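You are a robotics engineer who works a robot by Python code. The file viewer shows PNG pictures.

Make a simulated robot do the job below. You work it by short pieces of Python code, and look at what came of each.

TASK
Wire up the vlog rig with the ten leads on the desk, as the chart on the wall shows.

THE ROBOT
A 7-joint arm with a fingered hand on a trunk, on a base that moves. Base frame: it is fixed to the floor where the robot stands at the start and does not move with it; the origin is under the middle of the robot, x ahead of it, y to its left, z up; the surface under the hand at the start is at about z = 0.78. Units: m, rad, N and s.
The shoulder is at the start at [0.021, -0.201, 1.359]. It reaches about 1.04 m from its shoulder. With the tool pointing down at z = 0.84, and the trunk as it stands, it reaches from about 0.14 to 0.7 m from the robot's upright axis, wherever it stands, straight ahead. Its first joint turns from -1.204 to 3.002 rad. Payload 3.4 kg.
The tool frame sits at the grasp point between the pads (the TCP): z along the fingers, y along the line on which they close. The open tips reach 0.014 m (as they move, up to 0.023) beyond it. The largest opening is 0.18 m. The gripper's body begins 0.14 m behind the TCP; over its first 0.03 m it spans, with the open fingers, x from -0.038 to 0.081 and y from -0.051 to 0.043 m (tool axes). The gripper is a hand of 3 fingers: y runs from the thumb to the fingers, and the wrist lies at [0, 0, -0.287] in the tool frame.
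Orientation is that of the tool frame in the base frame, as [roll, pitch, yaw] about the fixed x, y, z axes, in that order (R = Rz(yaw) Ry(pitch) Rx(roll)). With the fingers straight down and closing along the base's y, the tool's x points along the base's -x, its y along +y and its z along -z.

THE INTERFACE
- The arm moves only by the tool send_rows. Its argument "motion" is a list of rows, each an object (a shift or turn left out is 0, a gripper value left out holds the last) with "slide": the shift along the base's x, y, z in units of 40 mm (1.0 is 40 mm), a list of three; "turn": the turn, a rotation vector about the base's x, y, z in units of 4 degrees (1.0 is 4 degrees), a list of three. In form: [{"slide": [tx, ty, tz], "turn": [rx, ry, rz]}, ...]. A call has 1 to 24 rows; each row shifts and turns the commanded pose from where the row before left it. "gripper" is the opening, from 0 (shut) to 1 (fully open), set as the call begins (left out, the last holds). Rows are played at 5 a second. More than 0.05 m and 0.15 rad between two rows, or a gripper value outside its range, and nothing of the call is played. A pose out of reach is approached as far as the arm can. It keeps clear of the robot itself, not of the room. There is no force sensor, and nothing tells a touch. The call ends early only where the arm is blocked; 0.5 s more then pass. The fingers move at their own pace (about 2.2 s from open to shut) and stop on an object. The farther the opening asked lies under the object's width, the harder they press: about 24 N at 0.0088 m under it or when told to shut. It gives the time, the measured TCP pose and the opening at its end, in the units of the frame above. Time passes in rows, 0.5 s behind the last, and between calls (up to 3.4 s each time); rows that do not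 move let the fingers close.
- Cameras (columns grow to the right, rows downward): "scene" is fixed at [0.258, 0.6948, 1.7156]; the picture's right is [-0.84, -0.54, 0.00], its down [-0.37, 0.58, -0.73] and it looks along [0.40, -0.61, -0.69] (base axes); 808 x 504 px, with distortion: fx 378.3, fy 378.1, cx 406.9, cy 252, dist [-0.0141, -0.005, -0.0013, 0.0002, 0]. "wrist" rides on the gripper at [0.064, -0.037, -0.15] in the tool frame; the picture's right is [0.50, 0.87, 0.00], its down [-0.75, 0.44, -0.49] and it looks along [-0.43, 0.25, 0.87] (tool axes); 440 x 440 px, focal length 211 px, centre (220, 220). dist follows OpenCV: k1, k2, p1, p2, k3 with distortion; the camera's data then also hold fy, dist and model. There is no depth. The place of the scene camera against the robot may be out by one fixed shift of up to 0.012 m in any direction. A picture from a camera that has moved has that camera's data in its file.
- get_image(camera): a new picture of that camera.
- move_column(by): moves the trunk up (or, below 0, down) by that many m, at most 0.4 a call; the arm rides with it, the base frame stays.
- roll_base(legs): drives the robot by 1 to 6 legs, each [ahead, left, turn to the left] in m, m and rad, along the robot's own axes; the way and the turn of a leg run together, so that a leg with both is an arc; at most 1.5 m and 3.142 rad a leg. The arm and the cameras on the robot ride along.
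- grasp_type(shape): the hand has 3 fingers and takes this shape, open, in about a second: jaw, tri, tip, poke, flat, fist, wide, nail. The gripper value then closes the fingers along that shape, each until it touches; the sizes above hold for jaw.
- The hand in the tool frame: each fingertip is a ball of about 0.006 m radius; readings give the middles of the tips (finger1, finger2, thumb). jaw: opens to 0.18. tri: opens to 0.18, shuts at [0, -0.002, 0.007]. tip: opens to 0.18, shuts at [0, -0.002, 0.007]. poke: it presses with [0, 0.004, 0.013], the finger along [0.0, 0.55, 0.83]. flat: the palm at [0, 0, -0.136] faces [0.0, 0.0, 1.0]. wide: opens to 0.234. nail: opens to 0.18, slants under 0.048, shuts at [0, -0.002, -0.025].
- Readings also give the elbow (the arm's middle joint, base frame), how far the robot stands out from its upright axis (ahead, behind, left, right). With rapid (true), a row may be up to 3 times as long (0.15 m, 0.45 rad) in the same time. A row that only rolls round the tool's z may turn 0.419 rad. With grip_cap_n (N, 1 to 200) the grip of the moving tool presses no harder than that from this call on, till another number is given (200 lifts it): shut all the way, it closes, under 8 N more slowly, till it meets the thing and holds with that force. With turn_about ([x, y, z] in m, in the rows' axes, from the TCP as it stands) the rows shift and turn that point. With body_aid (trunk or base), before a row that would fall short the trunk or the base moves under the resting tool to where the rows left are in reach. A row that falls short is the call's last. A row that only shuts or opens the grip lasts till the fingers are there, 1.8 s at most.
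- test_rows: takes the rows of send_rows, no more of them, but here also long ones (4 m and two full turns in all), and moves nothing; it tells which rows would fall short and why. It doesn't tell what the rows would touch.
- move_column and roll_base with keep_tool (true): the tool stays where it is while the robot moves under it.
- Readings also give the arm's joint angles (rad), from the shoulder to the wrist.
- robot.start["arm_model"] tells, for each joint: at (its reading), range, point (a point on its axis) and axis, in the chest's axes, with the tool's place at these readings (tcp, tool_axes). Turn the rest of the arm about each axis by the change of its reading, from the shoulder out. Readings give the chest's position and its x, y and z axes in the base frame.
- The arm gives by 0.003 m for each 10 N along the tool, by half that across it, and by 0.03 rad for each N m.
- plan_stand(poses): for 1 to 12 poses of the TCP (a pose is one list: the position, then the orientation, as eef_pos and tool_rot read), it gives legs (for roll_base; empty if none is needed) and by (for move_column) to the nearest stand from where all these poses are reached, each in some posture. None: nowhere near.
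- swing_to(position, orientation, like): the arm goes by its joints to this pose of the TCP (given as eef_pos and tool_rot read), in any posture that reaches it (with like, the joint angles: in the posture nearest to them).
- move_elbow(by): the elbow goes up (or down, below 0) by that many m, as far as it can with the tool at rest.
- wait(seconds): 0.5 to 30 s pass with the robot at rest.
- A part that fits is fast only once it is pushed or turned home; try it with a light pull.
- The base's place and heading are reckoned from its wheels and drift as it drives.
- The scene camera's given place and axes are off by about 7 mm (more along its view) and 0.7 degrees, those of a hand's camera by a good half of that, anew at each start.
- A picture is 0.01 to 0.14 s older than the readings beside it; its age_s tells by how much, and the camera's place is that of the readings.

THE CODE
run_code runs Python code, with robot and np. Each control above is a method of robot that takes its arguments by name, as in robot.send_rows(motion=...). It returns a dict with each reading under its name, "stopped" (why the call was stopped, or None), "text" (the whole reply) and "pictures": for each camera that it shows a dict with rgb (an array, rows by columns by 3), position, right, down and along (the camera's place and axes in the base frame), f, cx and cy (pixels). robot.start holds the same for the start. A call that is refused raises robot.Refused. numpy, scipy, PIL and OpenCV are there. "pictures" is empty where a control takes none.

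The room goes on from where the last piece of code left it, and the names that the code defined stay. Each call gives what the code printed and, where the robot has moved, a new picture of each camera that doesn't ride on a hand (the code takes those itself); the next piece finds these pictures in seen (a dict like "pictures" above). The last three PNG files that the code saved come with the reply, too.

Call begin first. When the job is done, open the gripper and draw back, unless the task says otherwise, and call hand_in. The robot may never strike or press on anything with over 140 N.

Request:
begin()

```text
The code runs in /workdir/runs/start0.
t: 0.0
eef_pos: [0.4366, -0.4491, 1.1293]
tool_rot: [-3.141, -0.001, -3.141]
width: 0.1797
shape: jaw
fingertips: [[0.083, 0.0481, 0.0071], [-0.0828, 0.0476, 0.0079], [-0.0004, -0.0968, 0.0065]]
joint angles: [1.185, 1.431, -0.979, 2.108, 1.627, -1.778, -0.904]
elbow: [0.101, -0.5779, 1.3484]
trunk travel left (down, up): [-0.465, 0.077]
robot x, y, heading: [-0.0029, 0.0006, -0.003]
stands out: [0.53, 0.256, 0.235, 0.662]
chest position: [0.0034, -0.0086, 1.3593]
chest axes: [[1.0, 0.0, -0.0049], [0.0, 1.0, 0.0059], [0.0049, -0.0059, 1.0]]
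at 0 s; pictures: scene
```

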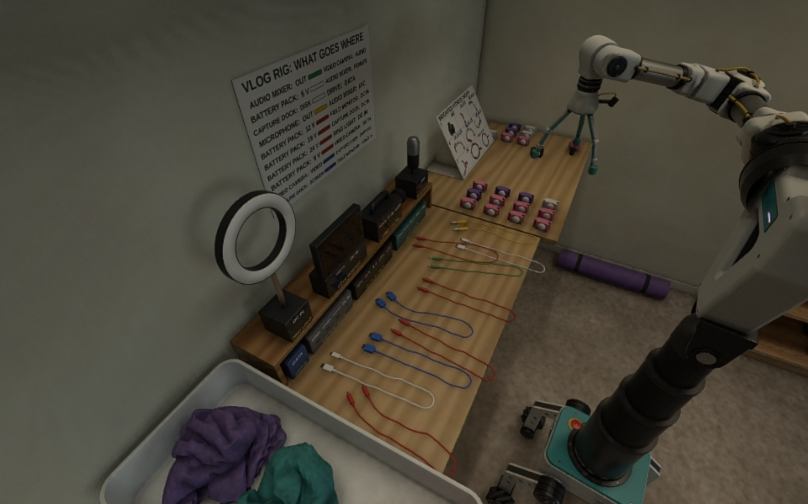

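```python
import numpy as np, cv2, time, json
from PIL import Image
print({k:(v if k!='pictures' else list(v)) for k,v in robot.start.items()})
r=robot.get_image(camera='wrist')
print(r.keys(), r['text'])
p=r['pictures']['wrist']
print({k:v for k,v in p.items() if k!='rgb'})
Image.fromarray(p['rgb']).resize((880,880),Image.LANCZOS).save('w.png')
s=robot.get_image(camera='scene')['pictures']['scene']
print({k:v for k,v in s.items() if k!='rgb'})
Image.fromarray(s['rgb'][10:260,210:460]).resize((1250,1250),Image.LANCZOS).save('s1.png')
Image.fromarray(s['rgb'][190:490,260:580]).resize((1280,1200),Image.LANCZOS).save('s2.png')
```

```text
{'stopped': None, 'text': 't: 0.0\neef_pos: [0.4366, -0.4491, 1.1293]\ntool_rot: [-3.141, -0.001, -3.141]\nwidth: 0.1797\nshape: jaw\nfingertips: [[0.083, 0.0481, 0.0071], [-0.0828, 0.0476, 0.0079], [-0.0004, -0.0968, 0.0065]]\njoint angles: [1.185, 1.431, -0.979, 2.108, 1.627, -1.778, -0.904]\nelbow: [0.101, -0.5779, 1.3484]\ntrunk travel left (down, up): [-0.465, 0.077]\nrobot x, y, heading: [-0.0029, 0.0006, -0.003]\nstands out: [0.53, 0.256, 0.235, 0.662]\nchest position: [0.0034, -0.0086, 1.3593]\nchest axes: [[1.0, 0.0, -0.0049], [0.0, 1.0, 0.0059], [0.0049, -0.0059, 1.0]]', 't': 0.0, 'eef_pos': [0.4366, -0.4491, 1.1293], 'tool_rot': [-3.141, -0.001, -3.141], 'width': 0.1797, 'shape': 'jaw', 'fingertips': [[0.083, 0.0481, 0.0071], [-0.0828, 0.0476, 0.0079], [-0.0004, -0.0968, 0.0065]], 'joint angles': [1.185, 1.431, -0.979, 2.108, 1.627, -1.778, -0.904], 'elbow': [0.101, -0.5779, 1.3484], 'trunk travel left (down, up)': [-0.465, 0.077], 'robot x, y, heading': [-0.0029, 0.0006, -0.003], 'stands out': [0.53, 0.256, 0.235, 0.662], 'chest position': [0.0034, -0.0086, 1.3593], 'chest axes': [[1.0, 0.0, -0.0049], [0.0, 1.0, 0.0059], [0.0049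, -0.0059, 1.0]], 'pictures': ['scene', 'wrist'], 'arm_model': {'at': [1.1849, 1.43134, -0.97861, 2.10888, 1.62682, -1.77779, -0.90408], 'range': [[-1.15192, 2.96706], [-0.40143, 2.56563], [-2.56563, 2.56563], [0.03491, 2.51327], [-2.86234, 2.86234], [-2.00713, 2.00713], [-3.00197, 3.00197]], 'point': [[0.0176, -0.118, 0.0013], [0.0176, -0.1929, 0.0017], [0.0325, -0.3073, -0.0036], [0.0984, -0.5704, -0.0094], [0.2052, -0.5267, 0.0159], [0.4316, -0.432, 0.0658], [0.4319, -0.4326, 0.0108]], 'axis': [[0.0, -1.0, 0.0059], [-0.3748, -0.0055, -0.9271], [0.1289, -0.9906, -0.0463], [-0.2015, -0.0718, 0.9769], [0.7677, 0.6078, 0.203], [0.6187, -0.7856, 0.0126], [0.0057, -0.0115, -0.9999]], 'slides': [False, False, False, False, False, False, False], 'tcp': [0.4333, -0.4353, -0.2214], 'tool_axes': [[-1.0, -0.0004, -0.0057], [-0.0003, 0.9999, -0.0115], [0.0057, -0.0115, -0.9999]]}}
dict_keys(['stopped', 'text', 'taken', 'pictures']) taken
{'position': array([ 0.3732, -0.4858,  1.2791]), 'right': array([-0.5003,  0.8658,  0.001 ]), 'down': array([0.7542, 0.4353, 0.4915]), 'along': array([ 0.4251,  0.2467, -0.8709]), 'f': 211.4, 'cx': 220.0, 'cy': 220.0, 'age_s': 0.054}
{'position': array([0.258 , 0.6948, 1.7156]), 'right': array([-0.8389, -0.5443,  0.    ]), 'down': array([-0.3743,  0.5768, -0.7261]), 'along': array([ 0.3952, -0.6091, -0.6876]), 'f': 378.3, 'cx': 406.9, 'cy': 252.0, 'fy': 378.1, 'dist': array([-0.0141, -0.005 , -0.0013,  0.0002,  0.    ]), 'model': 'radial', 'age_s': 0.027}
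at 0 s; pictures: w.png, s1.png, s2.png
```

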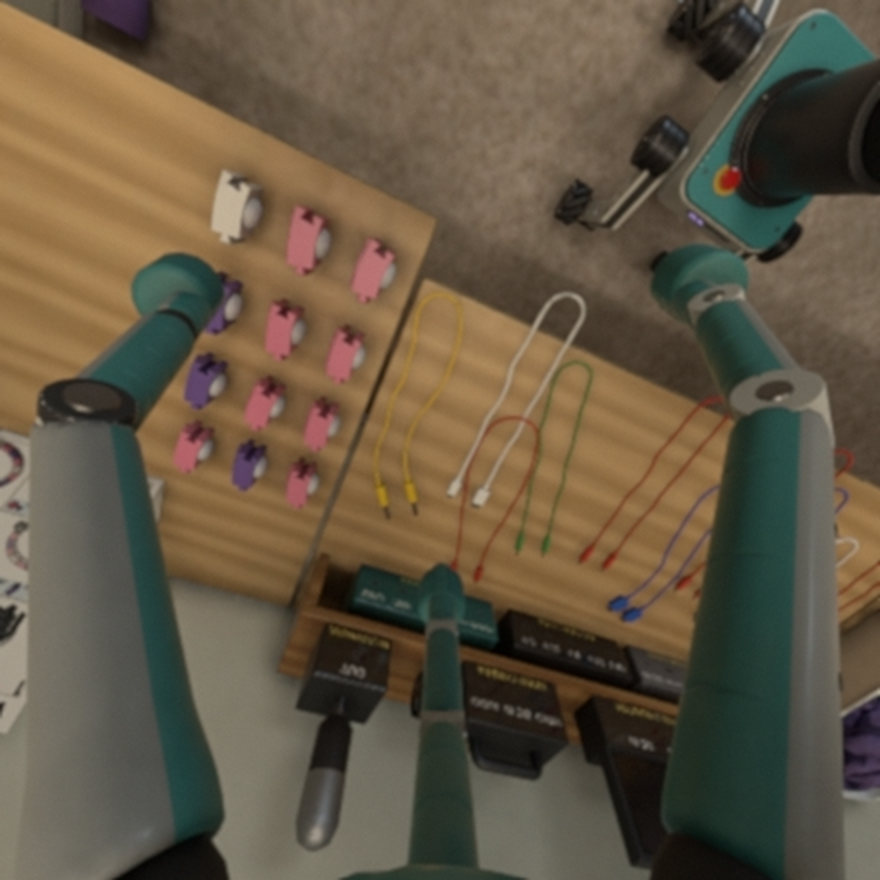

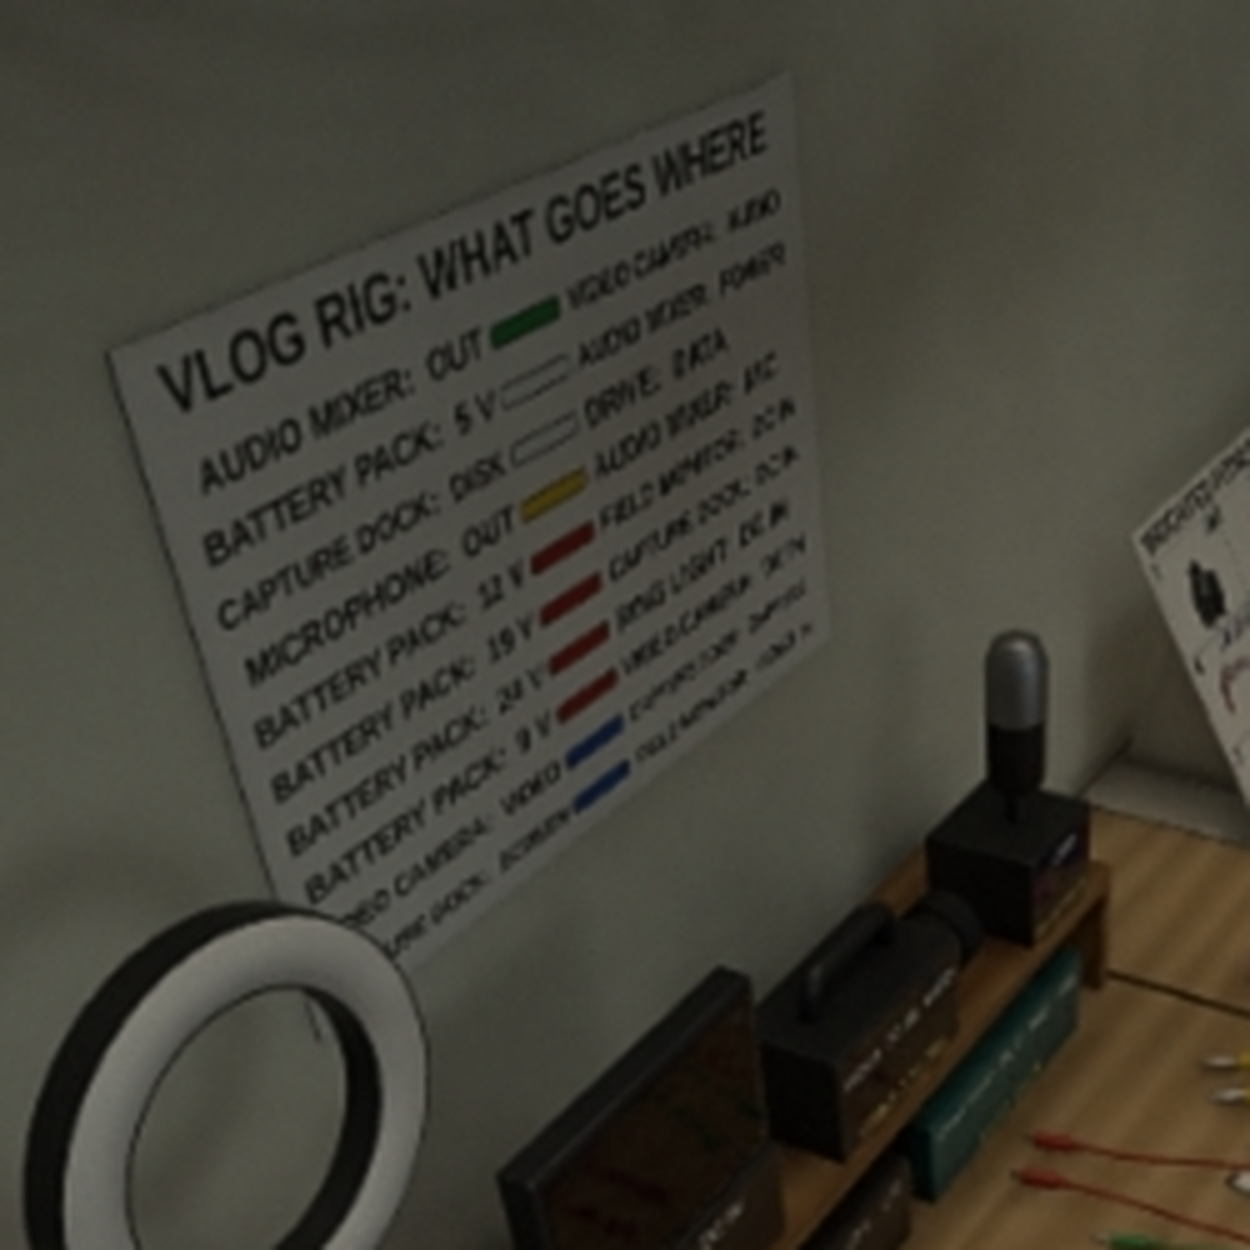

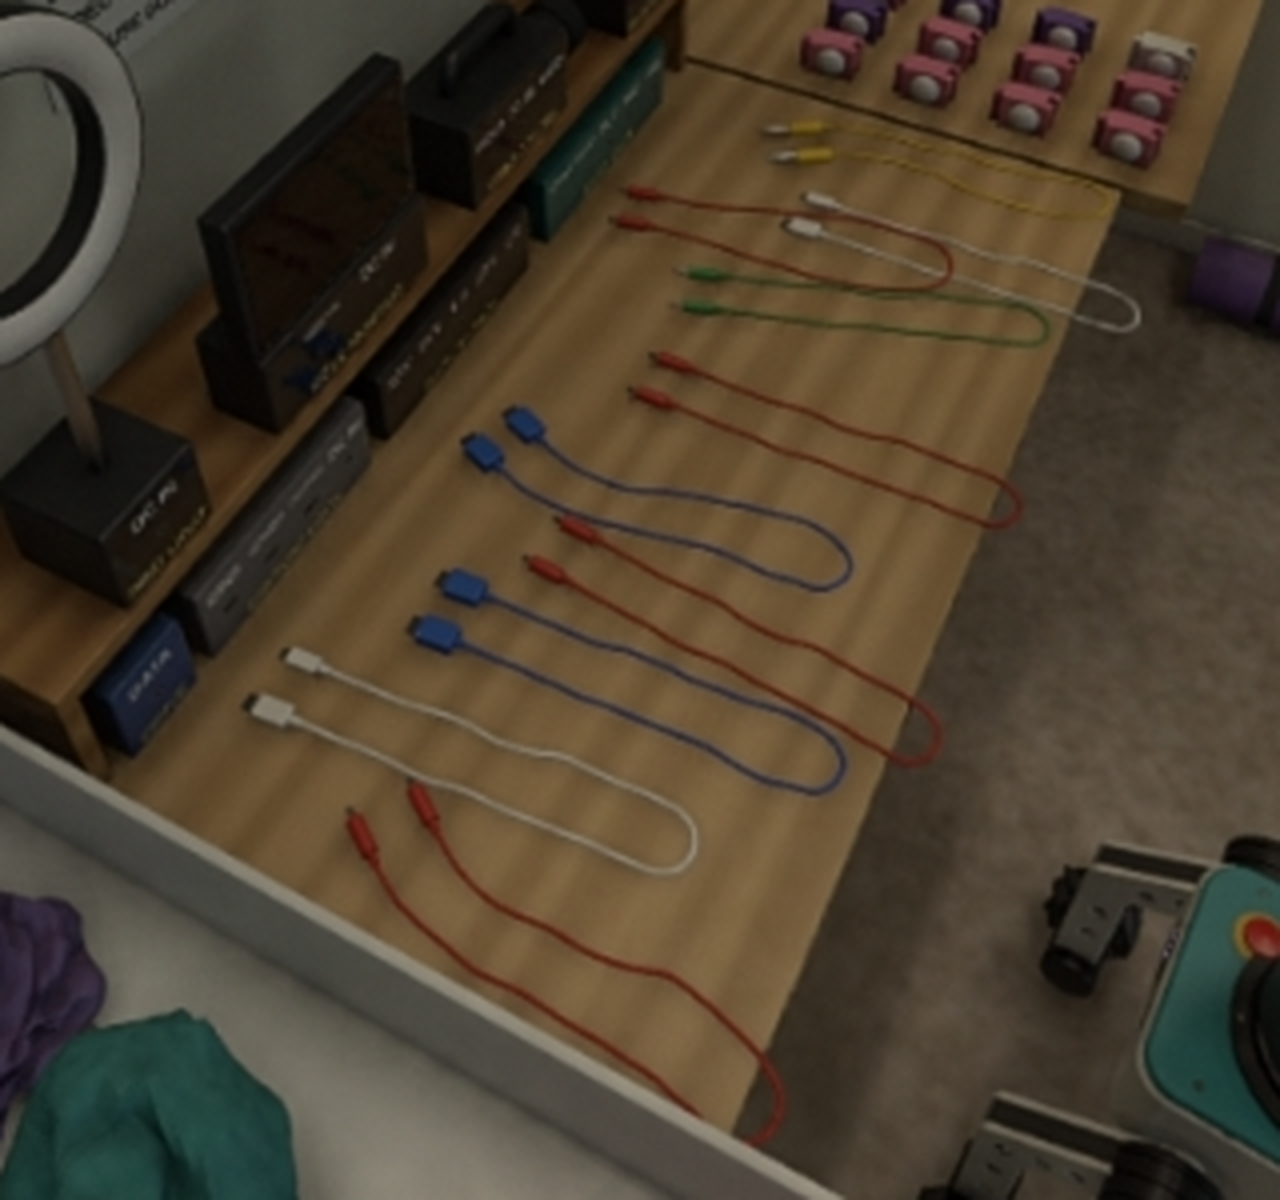

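```python
lib = r'''
import numpy as np, cv2, time, json, pickle, os
from PIL import Image, ImageDraw
from scipy.spatial.transform import Rotation as Rot
from scipy.optimize import least_squares, minimize
np.set_printoptions(precision=4, suppress=True, linewidth=160)
def rpy2R(r): return Rot.from_euler('xyz',r).as_matrix()
def R2rpy(R): return Rot.from_matrix(R).as_euler('xyz')
def Rx(d): return Rot.from_euler('x',d,degrees=True).as_matrix()
def Ry(d): return Rot.from_euler('y',d,degrees=True).as_matrix()
def Rz(d): return Rot.from_euler('z',d,degrees=True).as_matrix()
R0=np.diag([-1.,1.,-1.])
def ori(yaw=0,tilt=0,roll=0):
    # tilt>0: fingers point forward (+x); roll about base x
    return Rz(yaw)@Rx(roll)@Ry(-tilt)@R0
def camR(p): return np.stack([p['right'],p['down'],p['along']],1)
def proj(p,X):
    X=np.asarray(X,float); Xc=(X-p['position'])@camR(p)
    x=Xc[...,0]/Xc[...,2]; y=Xc[...,1]/Xc[...,2]
    if 'dist' in p:
        k1,k2,p1,p2,k3=p['dist']; r2=x*x+y*y; g=1+k1*r2+k2*r2*r2+k3*r2**3
        x,y=x*g+2*p1*x*y+p2*(r2+2*x*x), y*g+p1*(r2+2*y*y)+2*p2*x*y
    return np.stack([p['f']*x+p['cx'],p.get('fy',p['f'])*y+p['cy']],-1)
def ray(p,uv):
    uv=np.asarray(uv,float)
    x=(uv[...,0]-p['cx'])/p['f']; y=(uv[...,1]-p['cy'])/p.get('fy',p['f'])
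    if 'dist' in p:
        x0,y0=x.copy(),y.copy(); k1,k2,p1,p2,k3=p['dist']
        for _ in range(8):
            r2=x*x+y*y; g=1+k1*r2+k2*r2*r2+k3*r2**3
            x,y=(x0-2*p1*x*y-p2*(r2+2*x*x))/g,(y0-p1*(r2+2*y*y)-2*p2*x*y)/g
    d=np.stack([x,y,np.ones_like(x)],-1)@camR(p).T
    return d/np.linalg.norm(d,axis=-1,keepdims=True)
def hit(p,uv,ax,val):
    d=ray(p,uv); t=(val-p['position'][ax])/d[...,ax]
    return p['position']+d*t[...,None]
def tri(obs):
    A=np.zeros((3,3));b=np.zeros(3)
    for p,uv in obs:
        d=ray(p,uv);M=np.eye(3)-np.outer(d,d);A+=M;b+=M@p['position']
    X=np.linalg.solve(A,b)
    return X,[np.round(proj(p,X)-uv,2) for p,uv in obs]
def warp(p,O,U,V,w,h,interp=cv2.INTER_CUBIC):
    jj,ii=np.meshgrid(np.arange(w),np.arange(h))
    X=np.array(O)+jj[...,None]*np.array(U)+ii[...,None]*np.array(V)
    uv=proj(p,X).astype(np.float32)
    bad=((X-p['position'])@p['along'])<0.01
    uv[bad]=-100
    return cv2.remap(p['rgb'],uv[...,0],uv[...,1],interp)
def gam(im,g): return (255*(im/255.)**g).clip(0,255).astype(np.uint8)
def ticks(im,a0,da,b0,db,step,full=False):
    im=np.ascontiguousarray(im); h,w=im.shape[:2]
    for (c0,dc,n,hor) in ((a0,da,w,True),(b0,db,h,False)):
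        lo,hi=sorted([c0,c0+dc*n])
        for k in range(int(np.ceil(lo/step)),int(np.floor(hi/step))+1):
            q=int(round((k*step-c0)/dc)); t='%g'%round(k*step*1000,1)
            if hor:
                cv2.line(im,(q,0),(q,h if full else 8),(0,255,255),1); cv2.putText(im,t,(q+2,20),0,0.38,(0,255,255),1,cv2.LINE_AA)
            else:
                cv2.line(im,(0,q),(w if full else 8,q),(0,255,255),1); cv2.putText(im,t,(10,q+4),0,0.38,(0,255,255),1,cv2.LINE_AA)
    return im
def top(p,x0,x1,y0,y1,z,res,step=0.05,g=1):
    im=warp(p,[x1,y1,z],[0,-res,0],[-res,0,0],int((y1-y0)/res),int((x1-x0)/res))
    return ticks(gam(im,g),y1,-res,x1,-res,step)
def front(p,x,y0,y1,z0,z1,res,step=0.02,g=0.6):
    im=warp(p,[x,y1,z1],[0,-res,0],[0,0,-res],int((y1-y0)/res),int((z1-z0)/res))
    return ticks(gam(im,g),y1,-res,z1,-res,step)
def save(n,im): Image.fromarray(np.ascontiguousarray(im)).save(n)
def crop(p,u0,v0,u1,v1,k,g=1):
    im=cv2.resize(p['rgb'][v0:v1,u0:u1],None,fx=k,fy=k,interpolation=cv2.INTER_CUBIC)
    return gam(im,g)
'''
open('lib0.py','w').write(lib); exec(lib)
save('a.png',top(s,0.25,0.95,-0.6,0.6,0.78,0.001,g=0.7))
save('b.png',top(p,0.25,0.95,-0.6,0.6,0.78,0.001,g=0.8))
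```

```text
at 0 s; pictures: a.png, b.png
```

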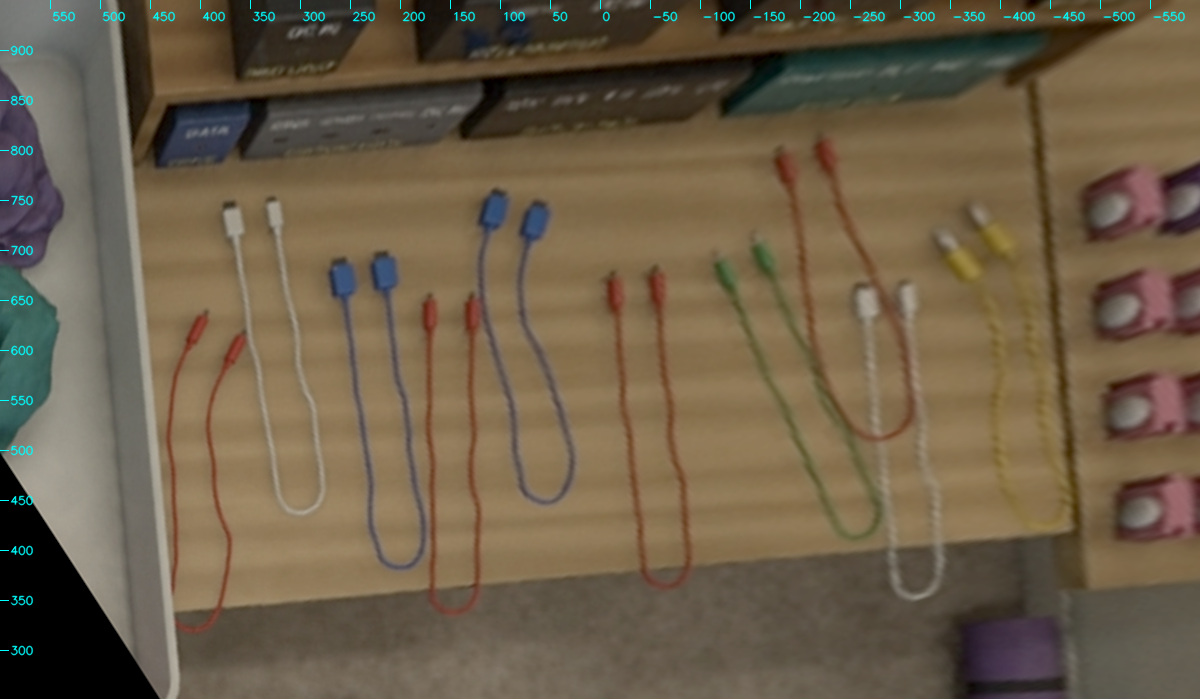

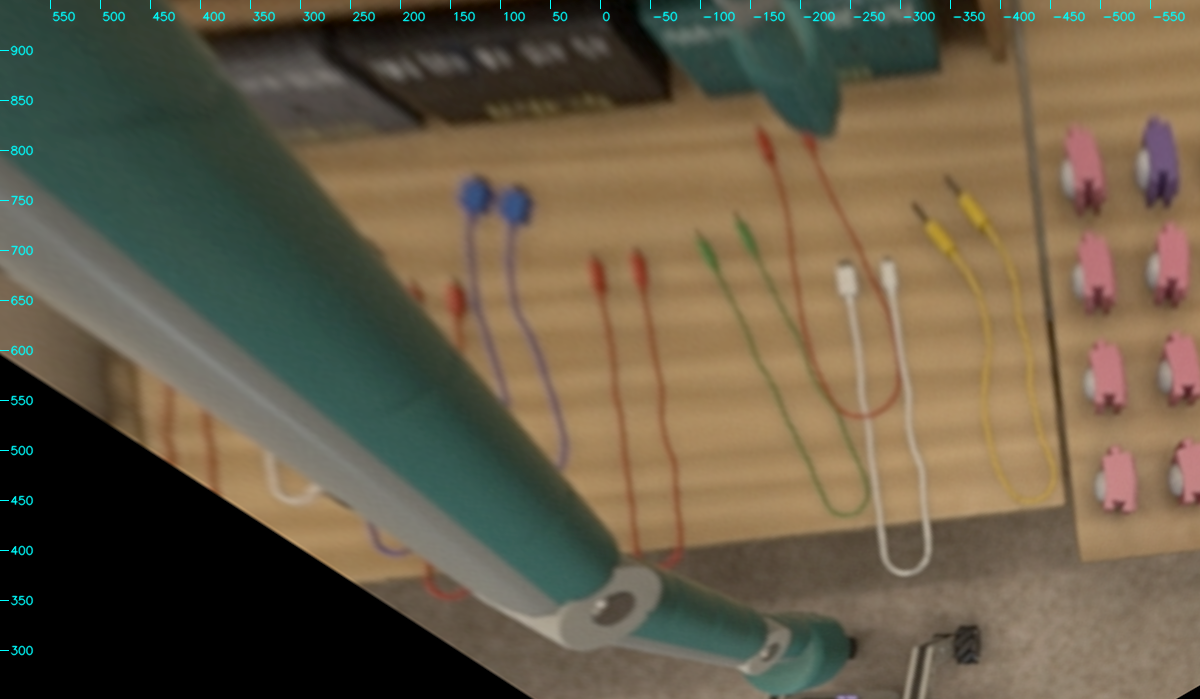

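```python
lib1 = r'''
class G: pass
try: S
except NameError:
    S=G(); S.r=robot.start; S.pics=[]; S.log=[]
def upd(r):
    if 'eef_pos' in r: S.r=r
    if r.get('stopped'): print('STOPPED:',r['stopped'])
    return r
def pose(): return np.array(S.r['eef_pos']),rpy2R(S.r['tool_rot'])
def st(full=False):
    r=S.r
    print('t',r['t'],'pos',r['eef_pos'],'rot',r['tool_rot'],'w',r['width'],r['shape'])
    if full: print(' tips',r['fingertips'],'\n q',r['joint angles'],'elbow',r['elbow'],'trunk',r['trunk travel left (down, up)'],'base',r['robot x, y, heading'],'chest',r['chest position'])
def mkrows(dp,dR,step=0.03,astep=6,nmin=1):
    rv=Rot.from_matrix(dR).as_rotvec(degrees=True)
    n=max(nmin,int(np.ceil(np.linalg.norm(dp)/step-1e-9)),int(np.ceil(np.linalg.norm(rv)/astep-1e-9)))
    return [{'slide':list(map(float,np.array(dp)/n/0.04)),'turn':list(map(float,rv/n/4))} for _ in range(n)]
def send(rows,**kw):
    for i in range(0,len(rows),24):
        r=upd(robot.send_rows(motion=rows[i:i+24],**kw))
        if r.get('stopped'): break
    return r
def goto(P,R=None,step=0.03,astep=6,**kw):
    p0,Ra=pose()
    if R is None: R=Ra
    r=send(mkrows(np.array(P)-p0,R@Ra.T,step,astep),**kw)
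    p1,R1=pose()
    e=np.array(P)-p1; a=Rot.from_matrix(R@R1.T).as_rotvec(degrees=True)
    if np.linalg.norm(e)>0.004 or np.linalg.norm(a)>1.5: print('goto err',e,a)
    return e,a
def test(P,R):
    p0,Ra=pose()
    return robot.test_rows(motion=mkrows(np.array(P)-p0,R@Ra.T,0.05,8)[:24] if len(mkrows(np.array(P)-p0,R@Ra.T,0.05,8))<=24 else mkrows(np.array(P)-p0,R@Ra.T,1,180))['text']
def grip(w,n=1,**kw):
    return send([{'slide':[0,0,0]}]*n,gripper=float(np.clip(w/0.18,0,1)),**kw)
def snap(cam='wrist',tag=''):
    p=robot.get_image(camera=cam)['pictures'][cam]
    p['cam']=cam;p['tag']=tag;p['r']={k:v for k,v in S.r.items() if k not in('pictures','text')};p['id']=len(S.pics)
    S.pics.append(p); return p
def big(p,k=2,g=0.8): return crop(p,0,0,p['rgb'].shape[1],p['rgb'].shape[0],k,g)
'''
open('lib1.py','w').write(lib1); exec(lib1)
upd(robot.grasp_type(shape='tip')); st(1)
grip(0.02,n=8); st(1)
print(test([0.6,-0.2,1.05],ori(4.5,30)))
for y in (-0.35,0,0.4):
    x=0.81-y*0.08
    for t in (0,20):
        print(y,t,robot.plan_stand(poses=[[x,y,0.80]+list(R2rpy(ori(4.5,t))),[x,y,0.9]+list(R2rpy(ori(4.5,t)))])['text'])
w=snap(); save('w.png',big(w))
```

```text
t 0.9 pos [0.4367, -0.4488, 1.1298] rot [3.141, -0.001, -3.141] w 0.1797 tip
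 tips [[0.083, 0.0481, 0.0071], [-0.0828, 0.0476, 0.0079], [-0.0004, -0.0968, 0.0065]] 
 q [1.185, 1.429, -0.977, 2.108, 1.628, -1.78, -0.904] elbow [0.101, -0.5779, 1.3484] trunk [-0.465, 0.077] base [-0.0029, 0.0006, -0.003] chest [0.0035, -0.0086, 1.3593]
t 5.6 pos [0.4375, -0.447, 1.1302] rot [3.141, -0.001, -3.141] w 0.0185 tip
 tips [[0.014, 0.0079, 0.0077], [-0.0145, 0.0078, 0.0078], [0.0001, -0.0159, 0.0076]] 
 q [1.185, 1.433, -0.977, 2.112, 1.63, -1.78, -0.901] elbow [0.1003, -0.5763, 1.3454] trunk [-0.465, 0.077] base [-0.0029, 0.0006, -0.003] chest [0.0033, -0.0086, 1.3593]
every row is in reach
fingertips at the last pose, as now bent (base frame): [[0.59, -0.193, 1.036], [0.614, -0.191, 1.05], [0.604, -0.216, 1.043]]
-0.35 0 legs: [[0.3, 0.0, 0.0]]
by: 0.0
-0.35 20 legs: [[0.15, -0.075, 0.0]]
by: -0.1
0 0 legs: [[0.225, 0.075, 0.0]]
by: -0.1
0 20 legs: [[0.15, 0.0, 0.0]]
by: -0.1
0.4 0 legs: [[0.225, 0.3, 0.0]]
by: -0.2
0.4 20 legs: [[0.225, 0.225, 0.0]]
by: -0.1
at 6 s; pictures: scene, w.png
```

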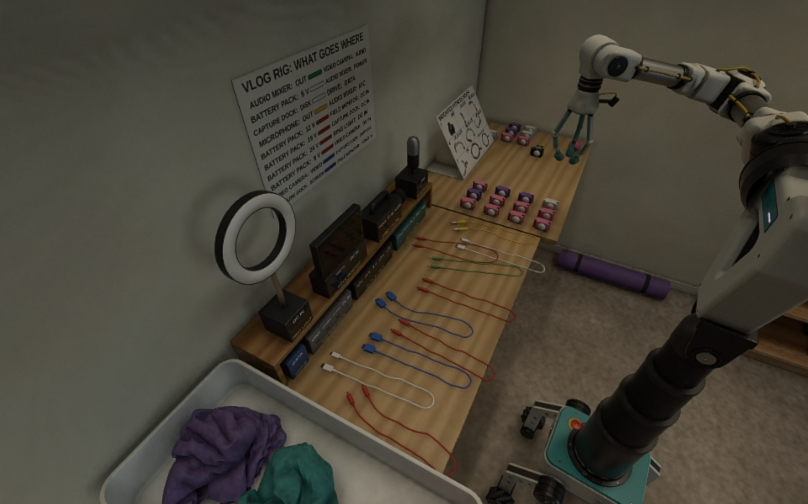

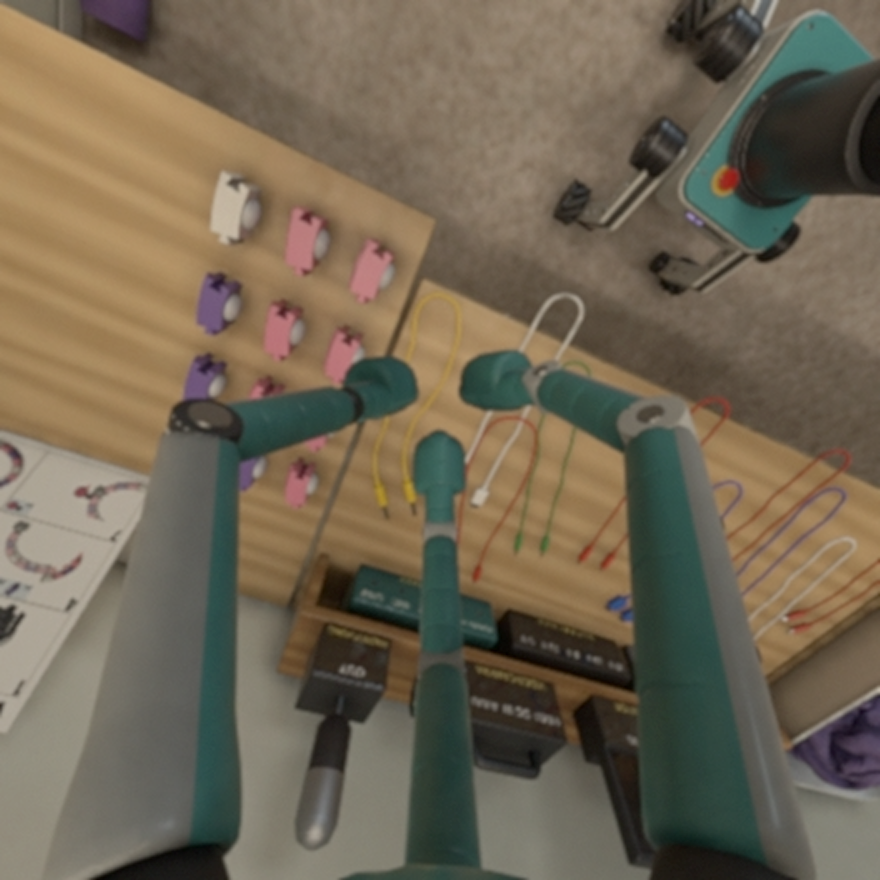

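```python
ims=[]
for sh in ('jaw','tri','tip','nail'):
    upd(robot.grasp_type(shape=sh))
    row=[]
    for wd in (0.05,0.035,0.022,0.012,0.0):
        grip(wd,n=3); print(sh,wd,S.r['width'],S.r['fingertips'])
        if wd in (0.035,0.012,0.0):
            w=snap(tag=sh+str(wd)); row.append(crop(w,150,140,290,280,3,0.8))
    ims.append(np.vstack(row))
save('a.png',np.hstack(ims)); st()
```

```text
jaw 0.05 0.0501 [[0.0267, 0.0149, 0.0069], [-0.0275, 0.015, 0.0073], [0.0004, -0.0313, 0.0065]]
jaw 0.035 0.0357 [[0.0214, 0.0125, 0.0072], [-0.0212, 0.0127, 0.0067], [0.0004, -0.0236, 0.0069]]
jaw 0.022 0.0216 [[0.0146, 0.008, 0.0074], [-0.0147, 0.0091, 0.0075], [0.0006, -0.0163, 0.0071]]
jaw 0.012 0.0115 [[0.0101, 0.006, 0.0079], [-0.0098, 0.0059, 0.0068], [-0.0004, -0.0119, 0.0068]]
jaw 0.0 0.0001 [[0.0044, 0.003, 0.0072], [-0.0042, 0.0031, 0.0068], [0.0006, -0.0029, 0.0054]]
tri 0.05 0.0495 [[0.0265, 0.0152, 0.0067], [-0.0267, 0.0155, 0.007], [-0.0003, -0.0311, 0.0065]]
tri 0.035 0.034 [[0.02, 0.0115, 0.0068], [-0.0201, 0.0123, 0.0076], [0.0002, -0.0237, 0.0074]]
tri 0.022 0.0217 [[0.0152, 0.0094, 0.0074], [-0.0151, 0.0078, 0.0071], [-0.0001, -0.0182, 0.0069]]
tri 0.012 0.0097 [[0.0106, 0.0057, 0.0074], [-0.0106, 0.0064, 0.0069], [0.0006, -0.0123, 0.0075]]
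tri 0.0 0.0002 [[0.0048, 0.0039, 0.0076], [-0.004, 0.0051, 0.0074], [-0.0001, -0.0016, 0.0062]]
tip 0.05 0.049 [[0.0272, 0.0156, 0.0067], [-0.0268, 0.015, 0.0068], [-0.0005, -0.0315, 0.0079]]
tip 0.035 0.0336 [[0.0197, 0.0116, 0.0065], [-0.0201, 0.0118, 0.0066], [0.0005, -0.0232, 0.007]]
tip 0.022 0.021 [[0.0146, 0.0087, 0.0064], [-0.0148, 0.0093, 0.0072], [-0.0001, -0.0172, 0.0072]]
tip 0.012 0.0126 [[0.0096, 0.006, 0.0078], [-0.0095, 0.0055, 0.0065], [0.0004, -0.0124, 0.0063]]
tip 0.0 0.0 [[0.0044, 0.003, 0.0066], [-0.0038, 0.0031, 0.0067], [0.0004, -0.0028, 0.0063]]
nail 0.05 0.0499 [[0.0266, 0.0154, -0.0223], [-0.0262, 0.0147, -0.0214], [-0.0003, -0.0299, -0.0224]]
nail 0.035 0.0352 [[0.0202, 0.0125, -0.0253], [-0.0197, 0.0115, -0.0241], [-0.0005, -0.0239, -0.0248]]
nail 0.022 0.022 [[0.0151, 0.0079, -0.0246], [-0.0142, 0.0083, -0.025], [0.0001, -0.0176, -0.025]]
nail 0.012 0.0126 [[0.0101, 0.0057, -0.0251], [-0.0112, 0.0061, -0.0248], [0.0005, -0.0114, -0.0248]]
nail 0.0 0.0 [[0.0043, 0.003, -0.0262], [-0.0042, 0.0039, -0.0263], [0.0001, -0.0038, -0.0258]]
t 40.2 pos [0.4371, -0.4482, 1.1307] rot [3.141, -0.001, -3.141] w 0.0 nail
at 40 s; pictures: scene, a.png
```

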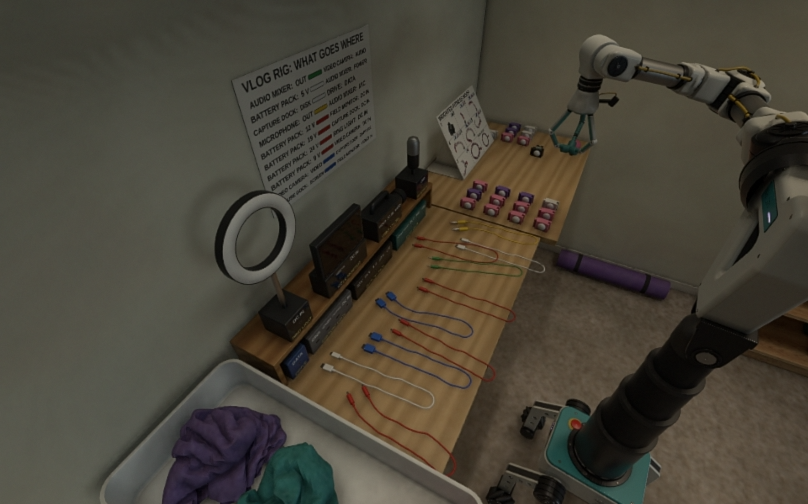

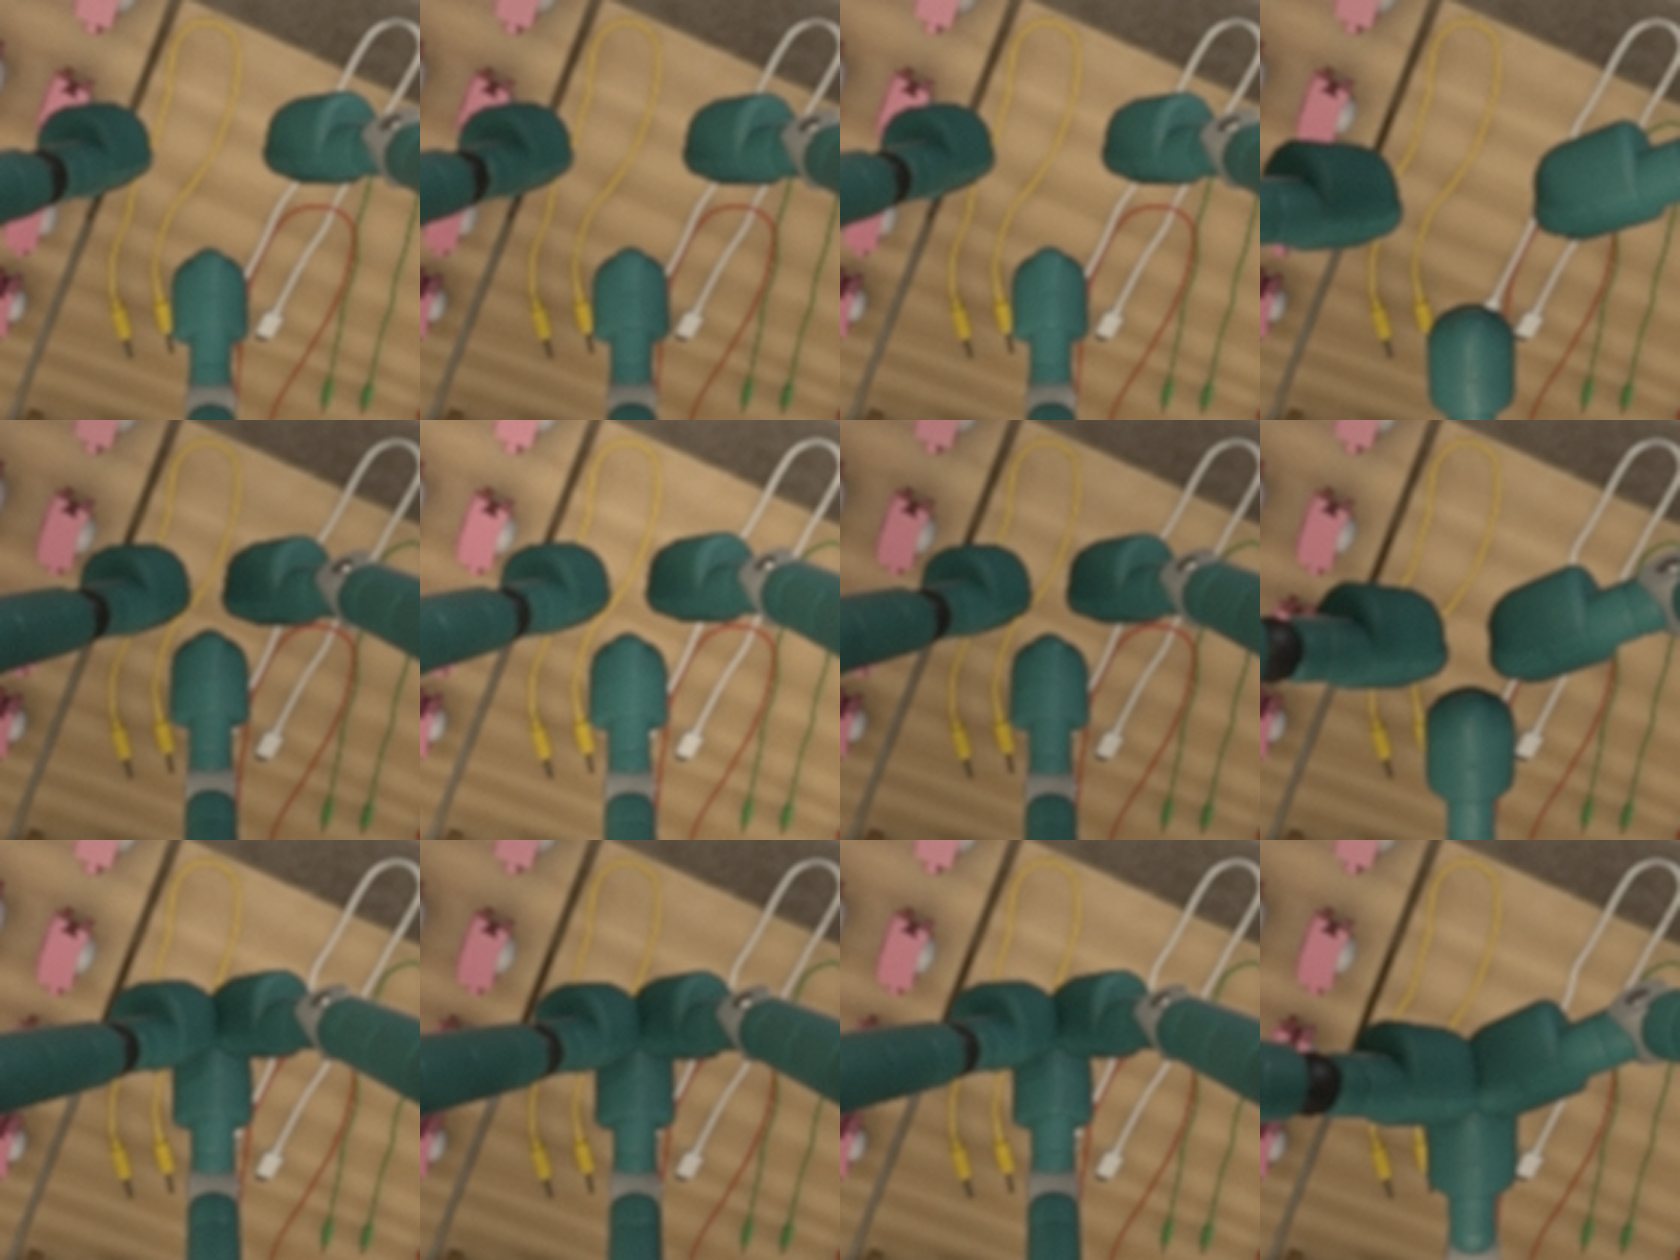

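```python
upd(robot.grasp_type(shape='jaw'))
goto([0.55,-0.3,1.1],ori(-10,25)); st(1)
w1=snap()
print(test([0.6,0.0,1.1],ori(-10,25)))
print(test([0.55,0.25,1.1],ori(0,25)))
goto([0.58,0.0,1.1],ori(-10,25)); st(1)
w2=snap()
save('a.png',np.hstack([big(w1),big(w2)]))
```

```text
t 43.3 pos [0.547, -0.2995, 1.1004] rot [-3.139, 0.438, 2.972] w 0.1788 jaw
 tips [[0.0842, 0.0477, 0.007], [-0.0844, 0.048, 0.0067], [0.0004, -0.0964, 0.007]] 
 q [1.07, 1.152, -1.075, 2.321, 1.021, -1.597, -0.33] elbow [0.1875, -0.5411, 1.2831] trunk [-0.465, 0.077] base [-0.0029, 0.0006, -0.003] chest [0.0048, -0.0064, 1.359]
every row is in reach
fingertips at the last pose, as now bent (base frame): [[0.539, 0.061, 1.057], [0.689, 0.034, 1.128], [0.588, -0.094, 1.092]]
every row is in reach
fingertips at the last pose, as now bent (base frame): [[0.479, 0.299, 1.058], [0.632, 0.299, 1.129], [0.555, 0.155, 1.093]]
t 46.1 pos [0.5823, 0.0017, 1.1004] rot [-3.136, 0.435, 2.962] w 0.1787 jaw
 tips [[0.0842, 0.0477, 0.007], [-0.0844, 0.048, 0.0067], [0.0004, -0.0964, 0.007]] 
 q [1.391, 0.41, -1.443, 2.039, 1.009, -1.78, 0.147] elbow [0.3821, -0.3265, 1.2968] trunk [-0.465, 0.077] base [-0.0028, 0.0006, -0.003] chest [0.0043, -0.0021, 1.3567]
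at 46 s; pictures: scene, a.png
```

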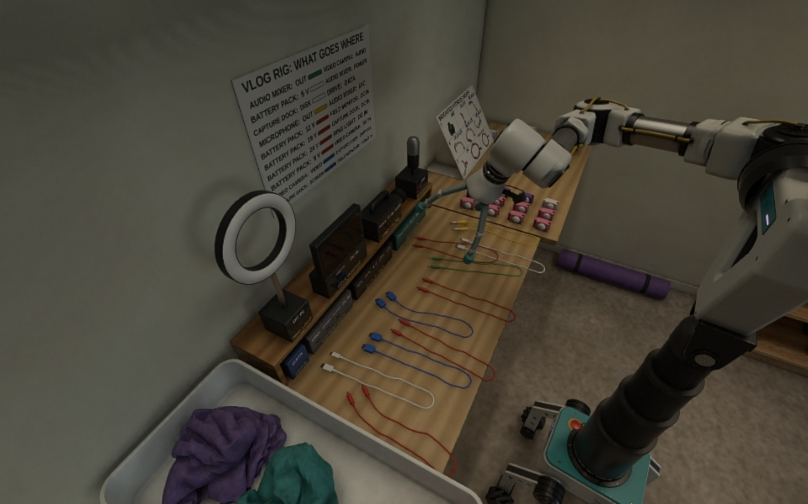

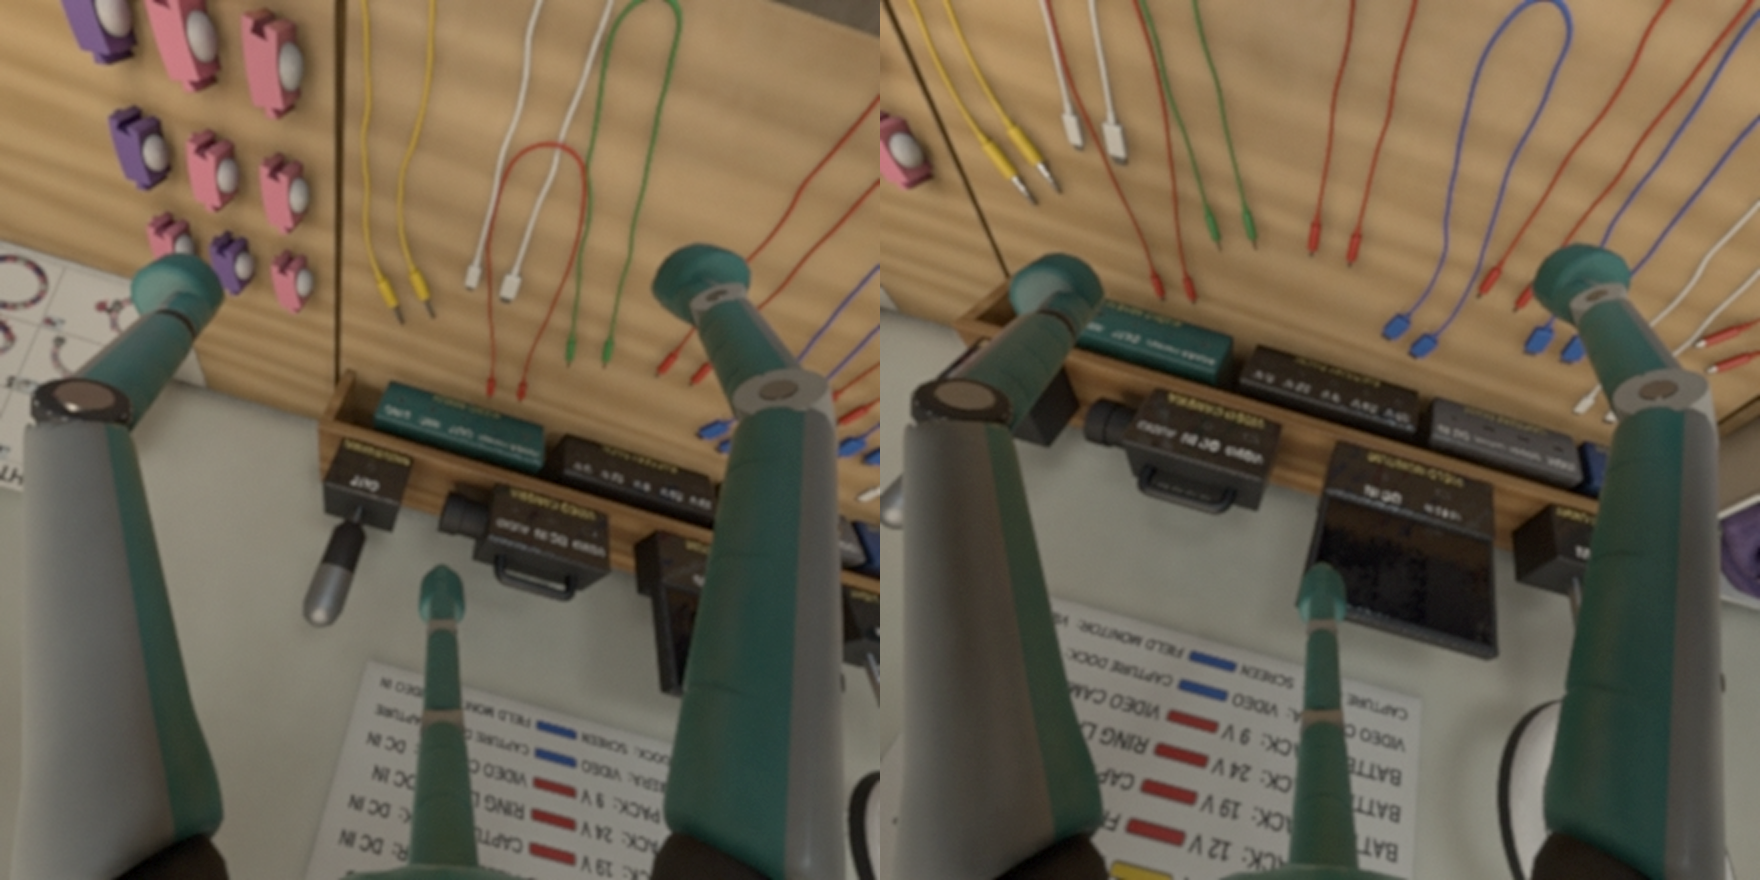

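```python
goto([0.55,0.2,1.12],ori(10,25)); st(1)
w3=snap()
goto([0.45,0.15,1.15],ori(20,0)); st(1)
w4=snap()
save('a.png',np.hstack([big(w3),big(w4)]))
```

```text
t 48.2 pos [0.5514, 0.1996, 1.1193] rot [3.137, 0.431, -2.969] w 0.1787 jaw
 tips [[0.0842, 0.0477, 0.007], [-0.0844, 0.048, 0.0067], [0.0004, -0.0964, 0.007]] 
 q [1.442, 0.035, -1.47, 1.803, 1.026, -1.684, -0.042] elbow [0.4018, -0.1819, 1.3125] trunk [-0.465, 0.077] base [-0.0029, 0.0006, -0.003] chest [0.005, -0.0011, 1.3605]
t 50.0 pos [0.4507, 0.1484, 1.1492] rot [-3.141, 0.006, -2.786] w 0.1788 jaw
 tips [[0.0842, 0.0477, 0.007], [-0.0844, 0.048, 0.0067], [0.0004, -0.0964, 0.007]] 
 q [1.574, 0.108, -1.388, 1.847, 1.614, -1.747, -0.185] elbow [0.4087, -0.2107, 1.3735] trunk [-0.465, 0.077] base [-0.003, 0.0006, -0.003] chest [0.0047, -0.0028, 1.3679]
at 50 s; pictures: scene, a.png
```

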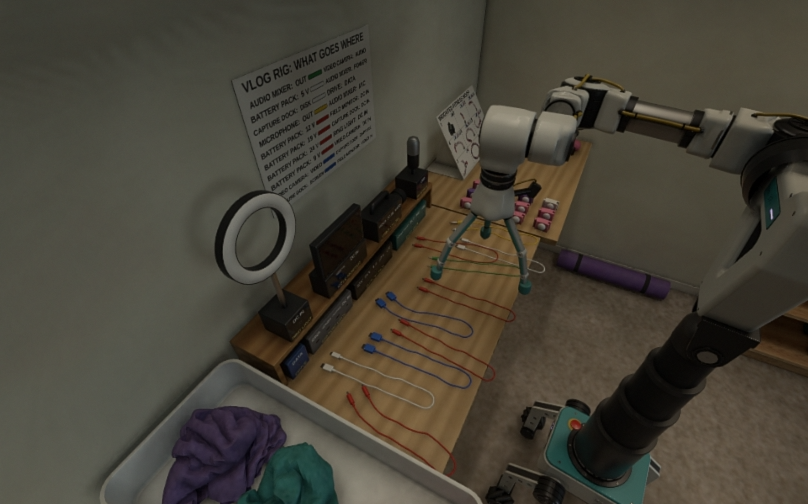

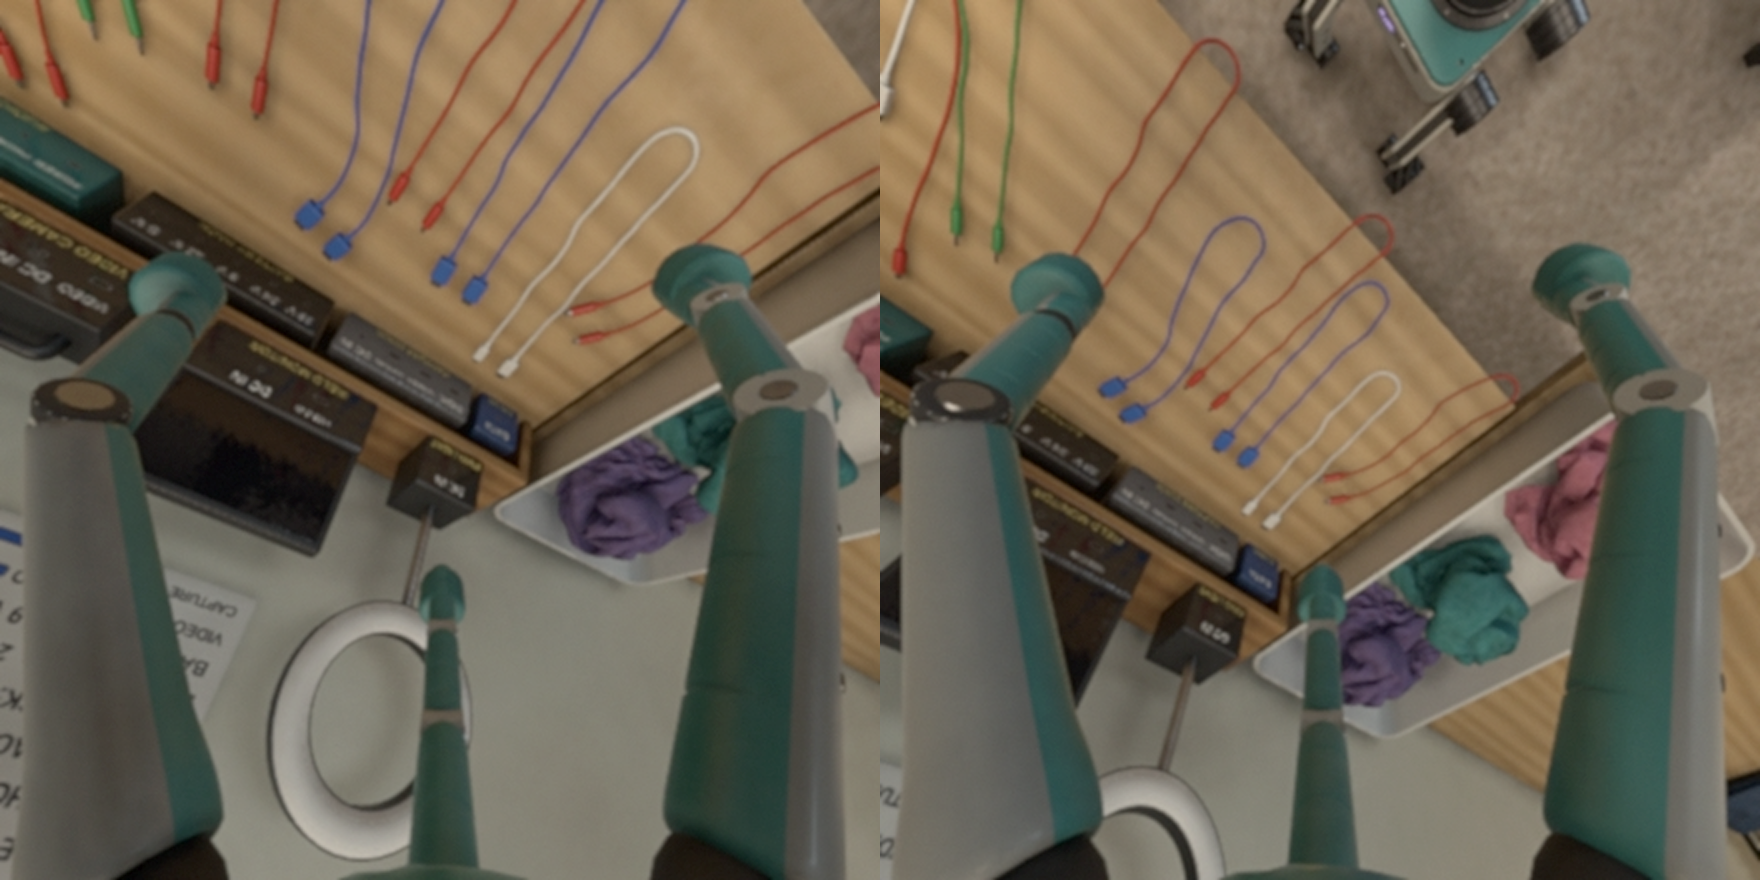

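```python
goto([0.55,0.0,1.15],ori(0,40))
upd(robot.move_column(by=-0.15)); st(1)
grip(0.12,n=2)
print(test([0.70,-0.25,0.92],ori(-15,50)))
goto([0.62,-0.25,1.0],ori(-15,50)); 
goto([0.72,-0.25,0.91],ori(-15,50)); st(1)
w=snap(); save('a.png',big(w,3,0.6)[::-1,::-1])
```

```text
t 54.6 pos [0.5468, 0.0001, 1.0014] rot [3.136, 0.692, 3.138] w 0.1788 jaw
 tips [[0.0842, 0.0477, 0.007], [-0.0844, 0.048, 0.0067], [0.0004, -0.0964, 0.007]] 
 q [1.292, 0.461, -1.386, 2.365, 0.665, -1.929, 0.066] elbow [0.3731, -0.3452, 1.1055] trunk [-0.324, 0.218] base [-0.0029, 0.0006, -0.003] chest [0.0185, -0.0042, 1.2179]
every row is in reach
fingertips at the last pose, as now bent (base frame): [[0.677, -0.211, 0.87], [0.748, -0.23, 0.957], [0.687, -0.317, 0.913]]
t 60.0 pos [0.7195, -0.2511, 0.9112] rot [3.139, 0.875, 2.871] w 0.1205 jaw
 tips [[0.0568, 0.0331, 0.0071], [-0.0571, 0.0324, 0.007], [0.0002, -0.0666, 0.0068]] 
 q [1.143, 0.873, -1.447, 1.977, 0.307, -1.354, -0.047] elbow [0.2754, -0.4746, 1.0938] trunk [-0.324, 0.218] base [-0.0029, 0.0006, -0.003] chest [0.0189, -0.0054, 1.2186]
at 60 s; pictures: scene, a.png
```

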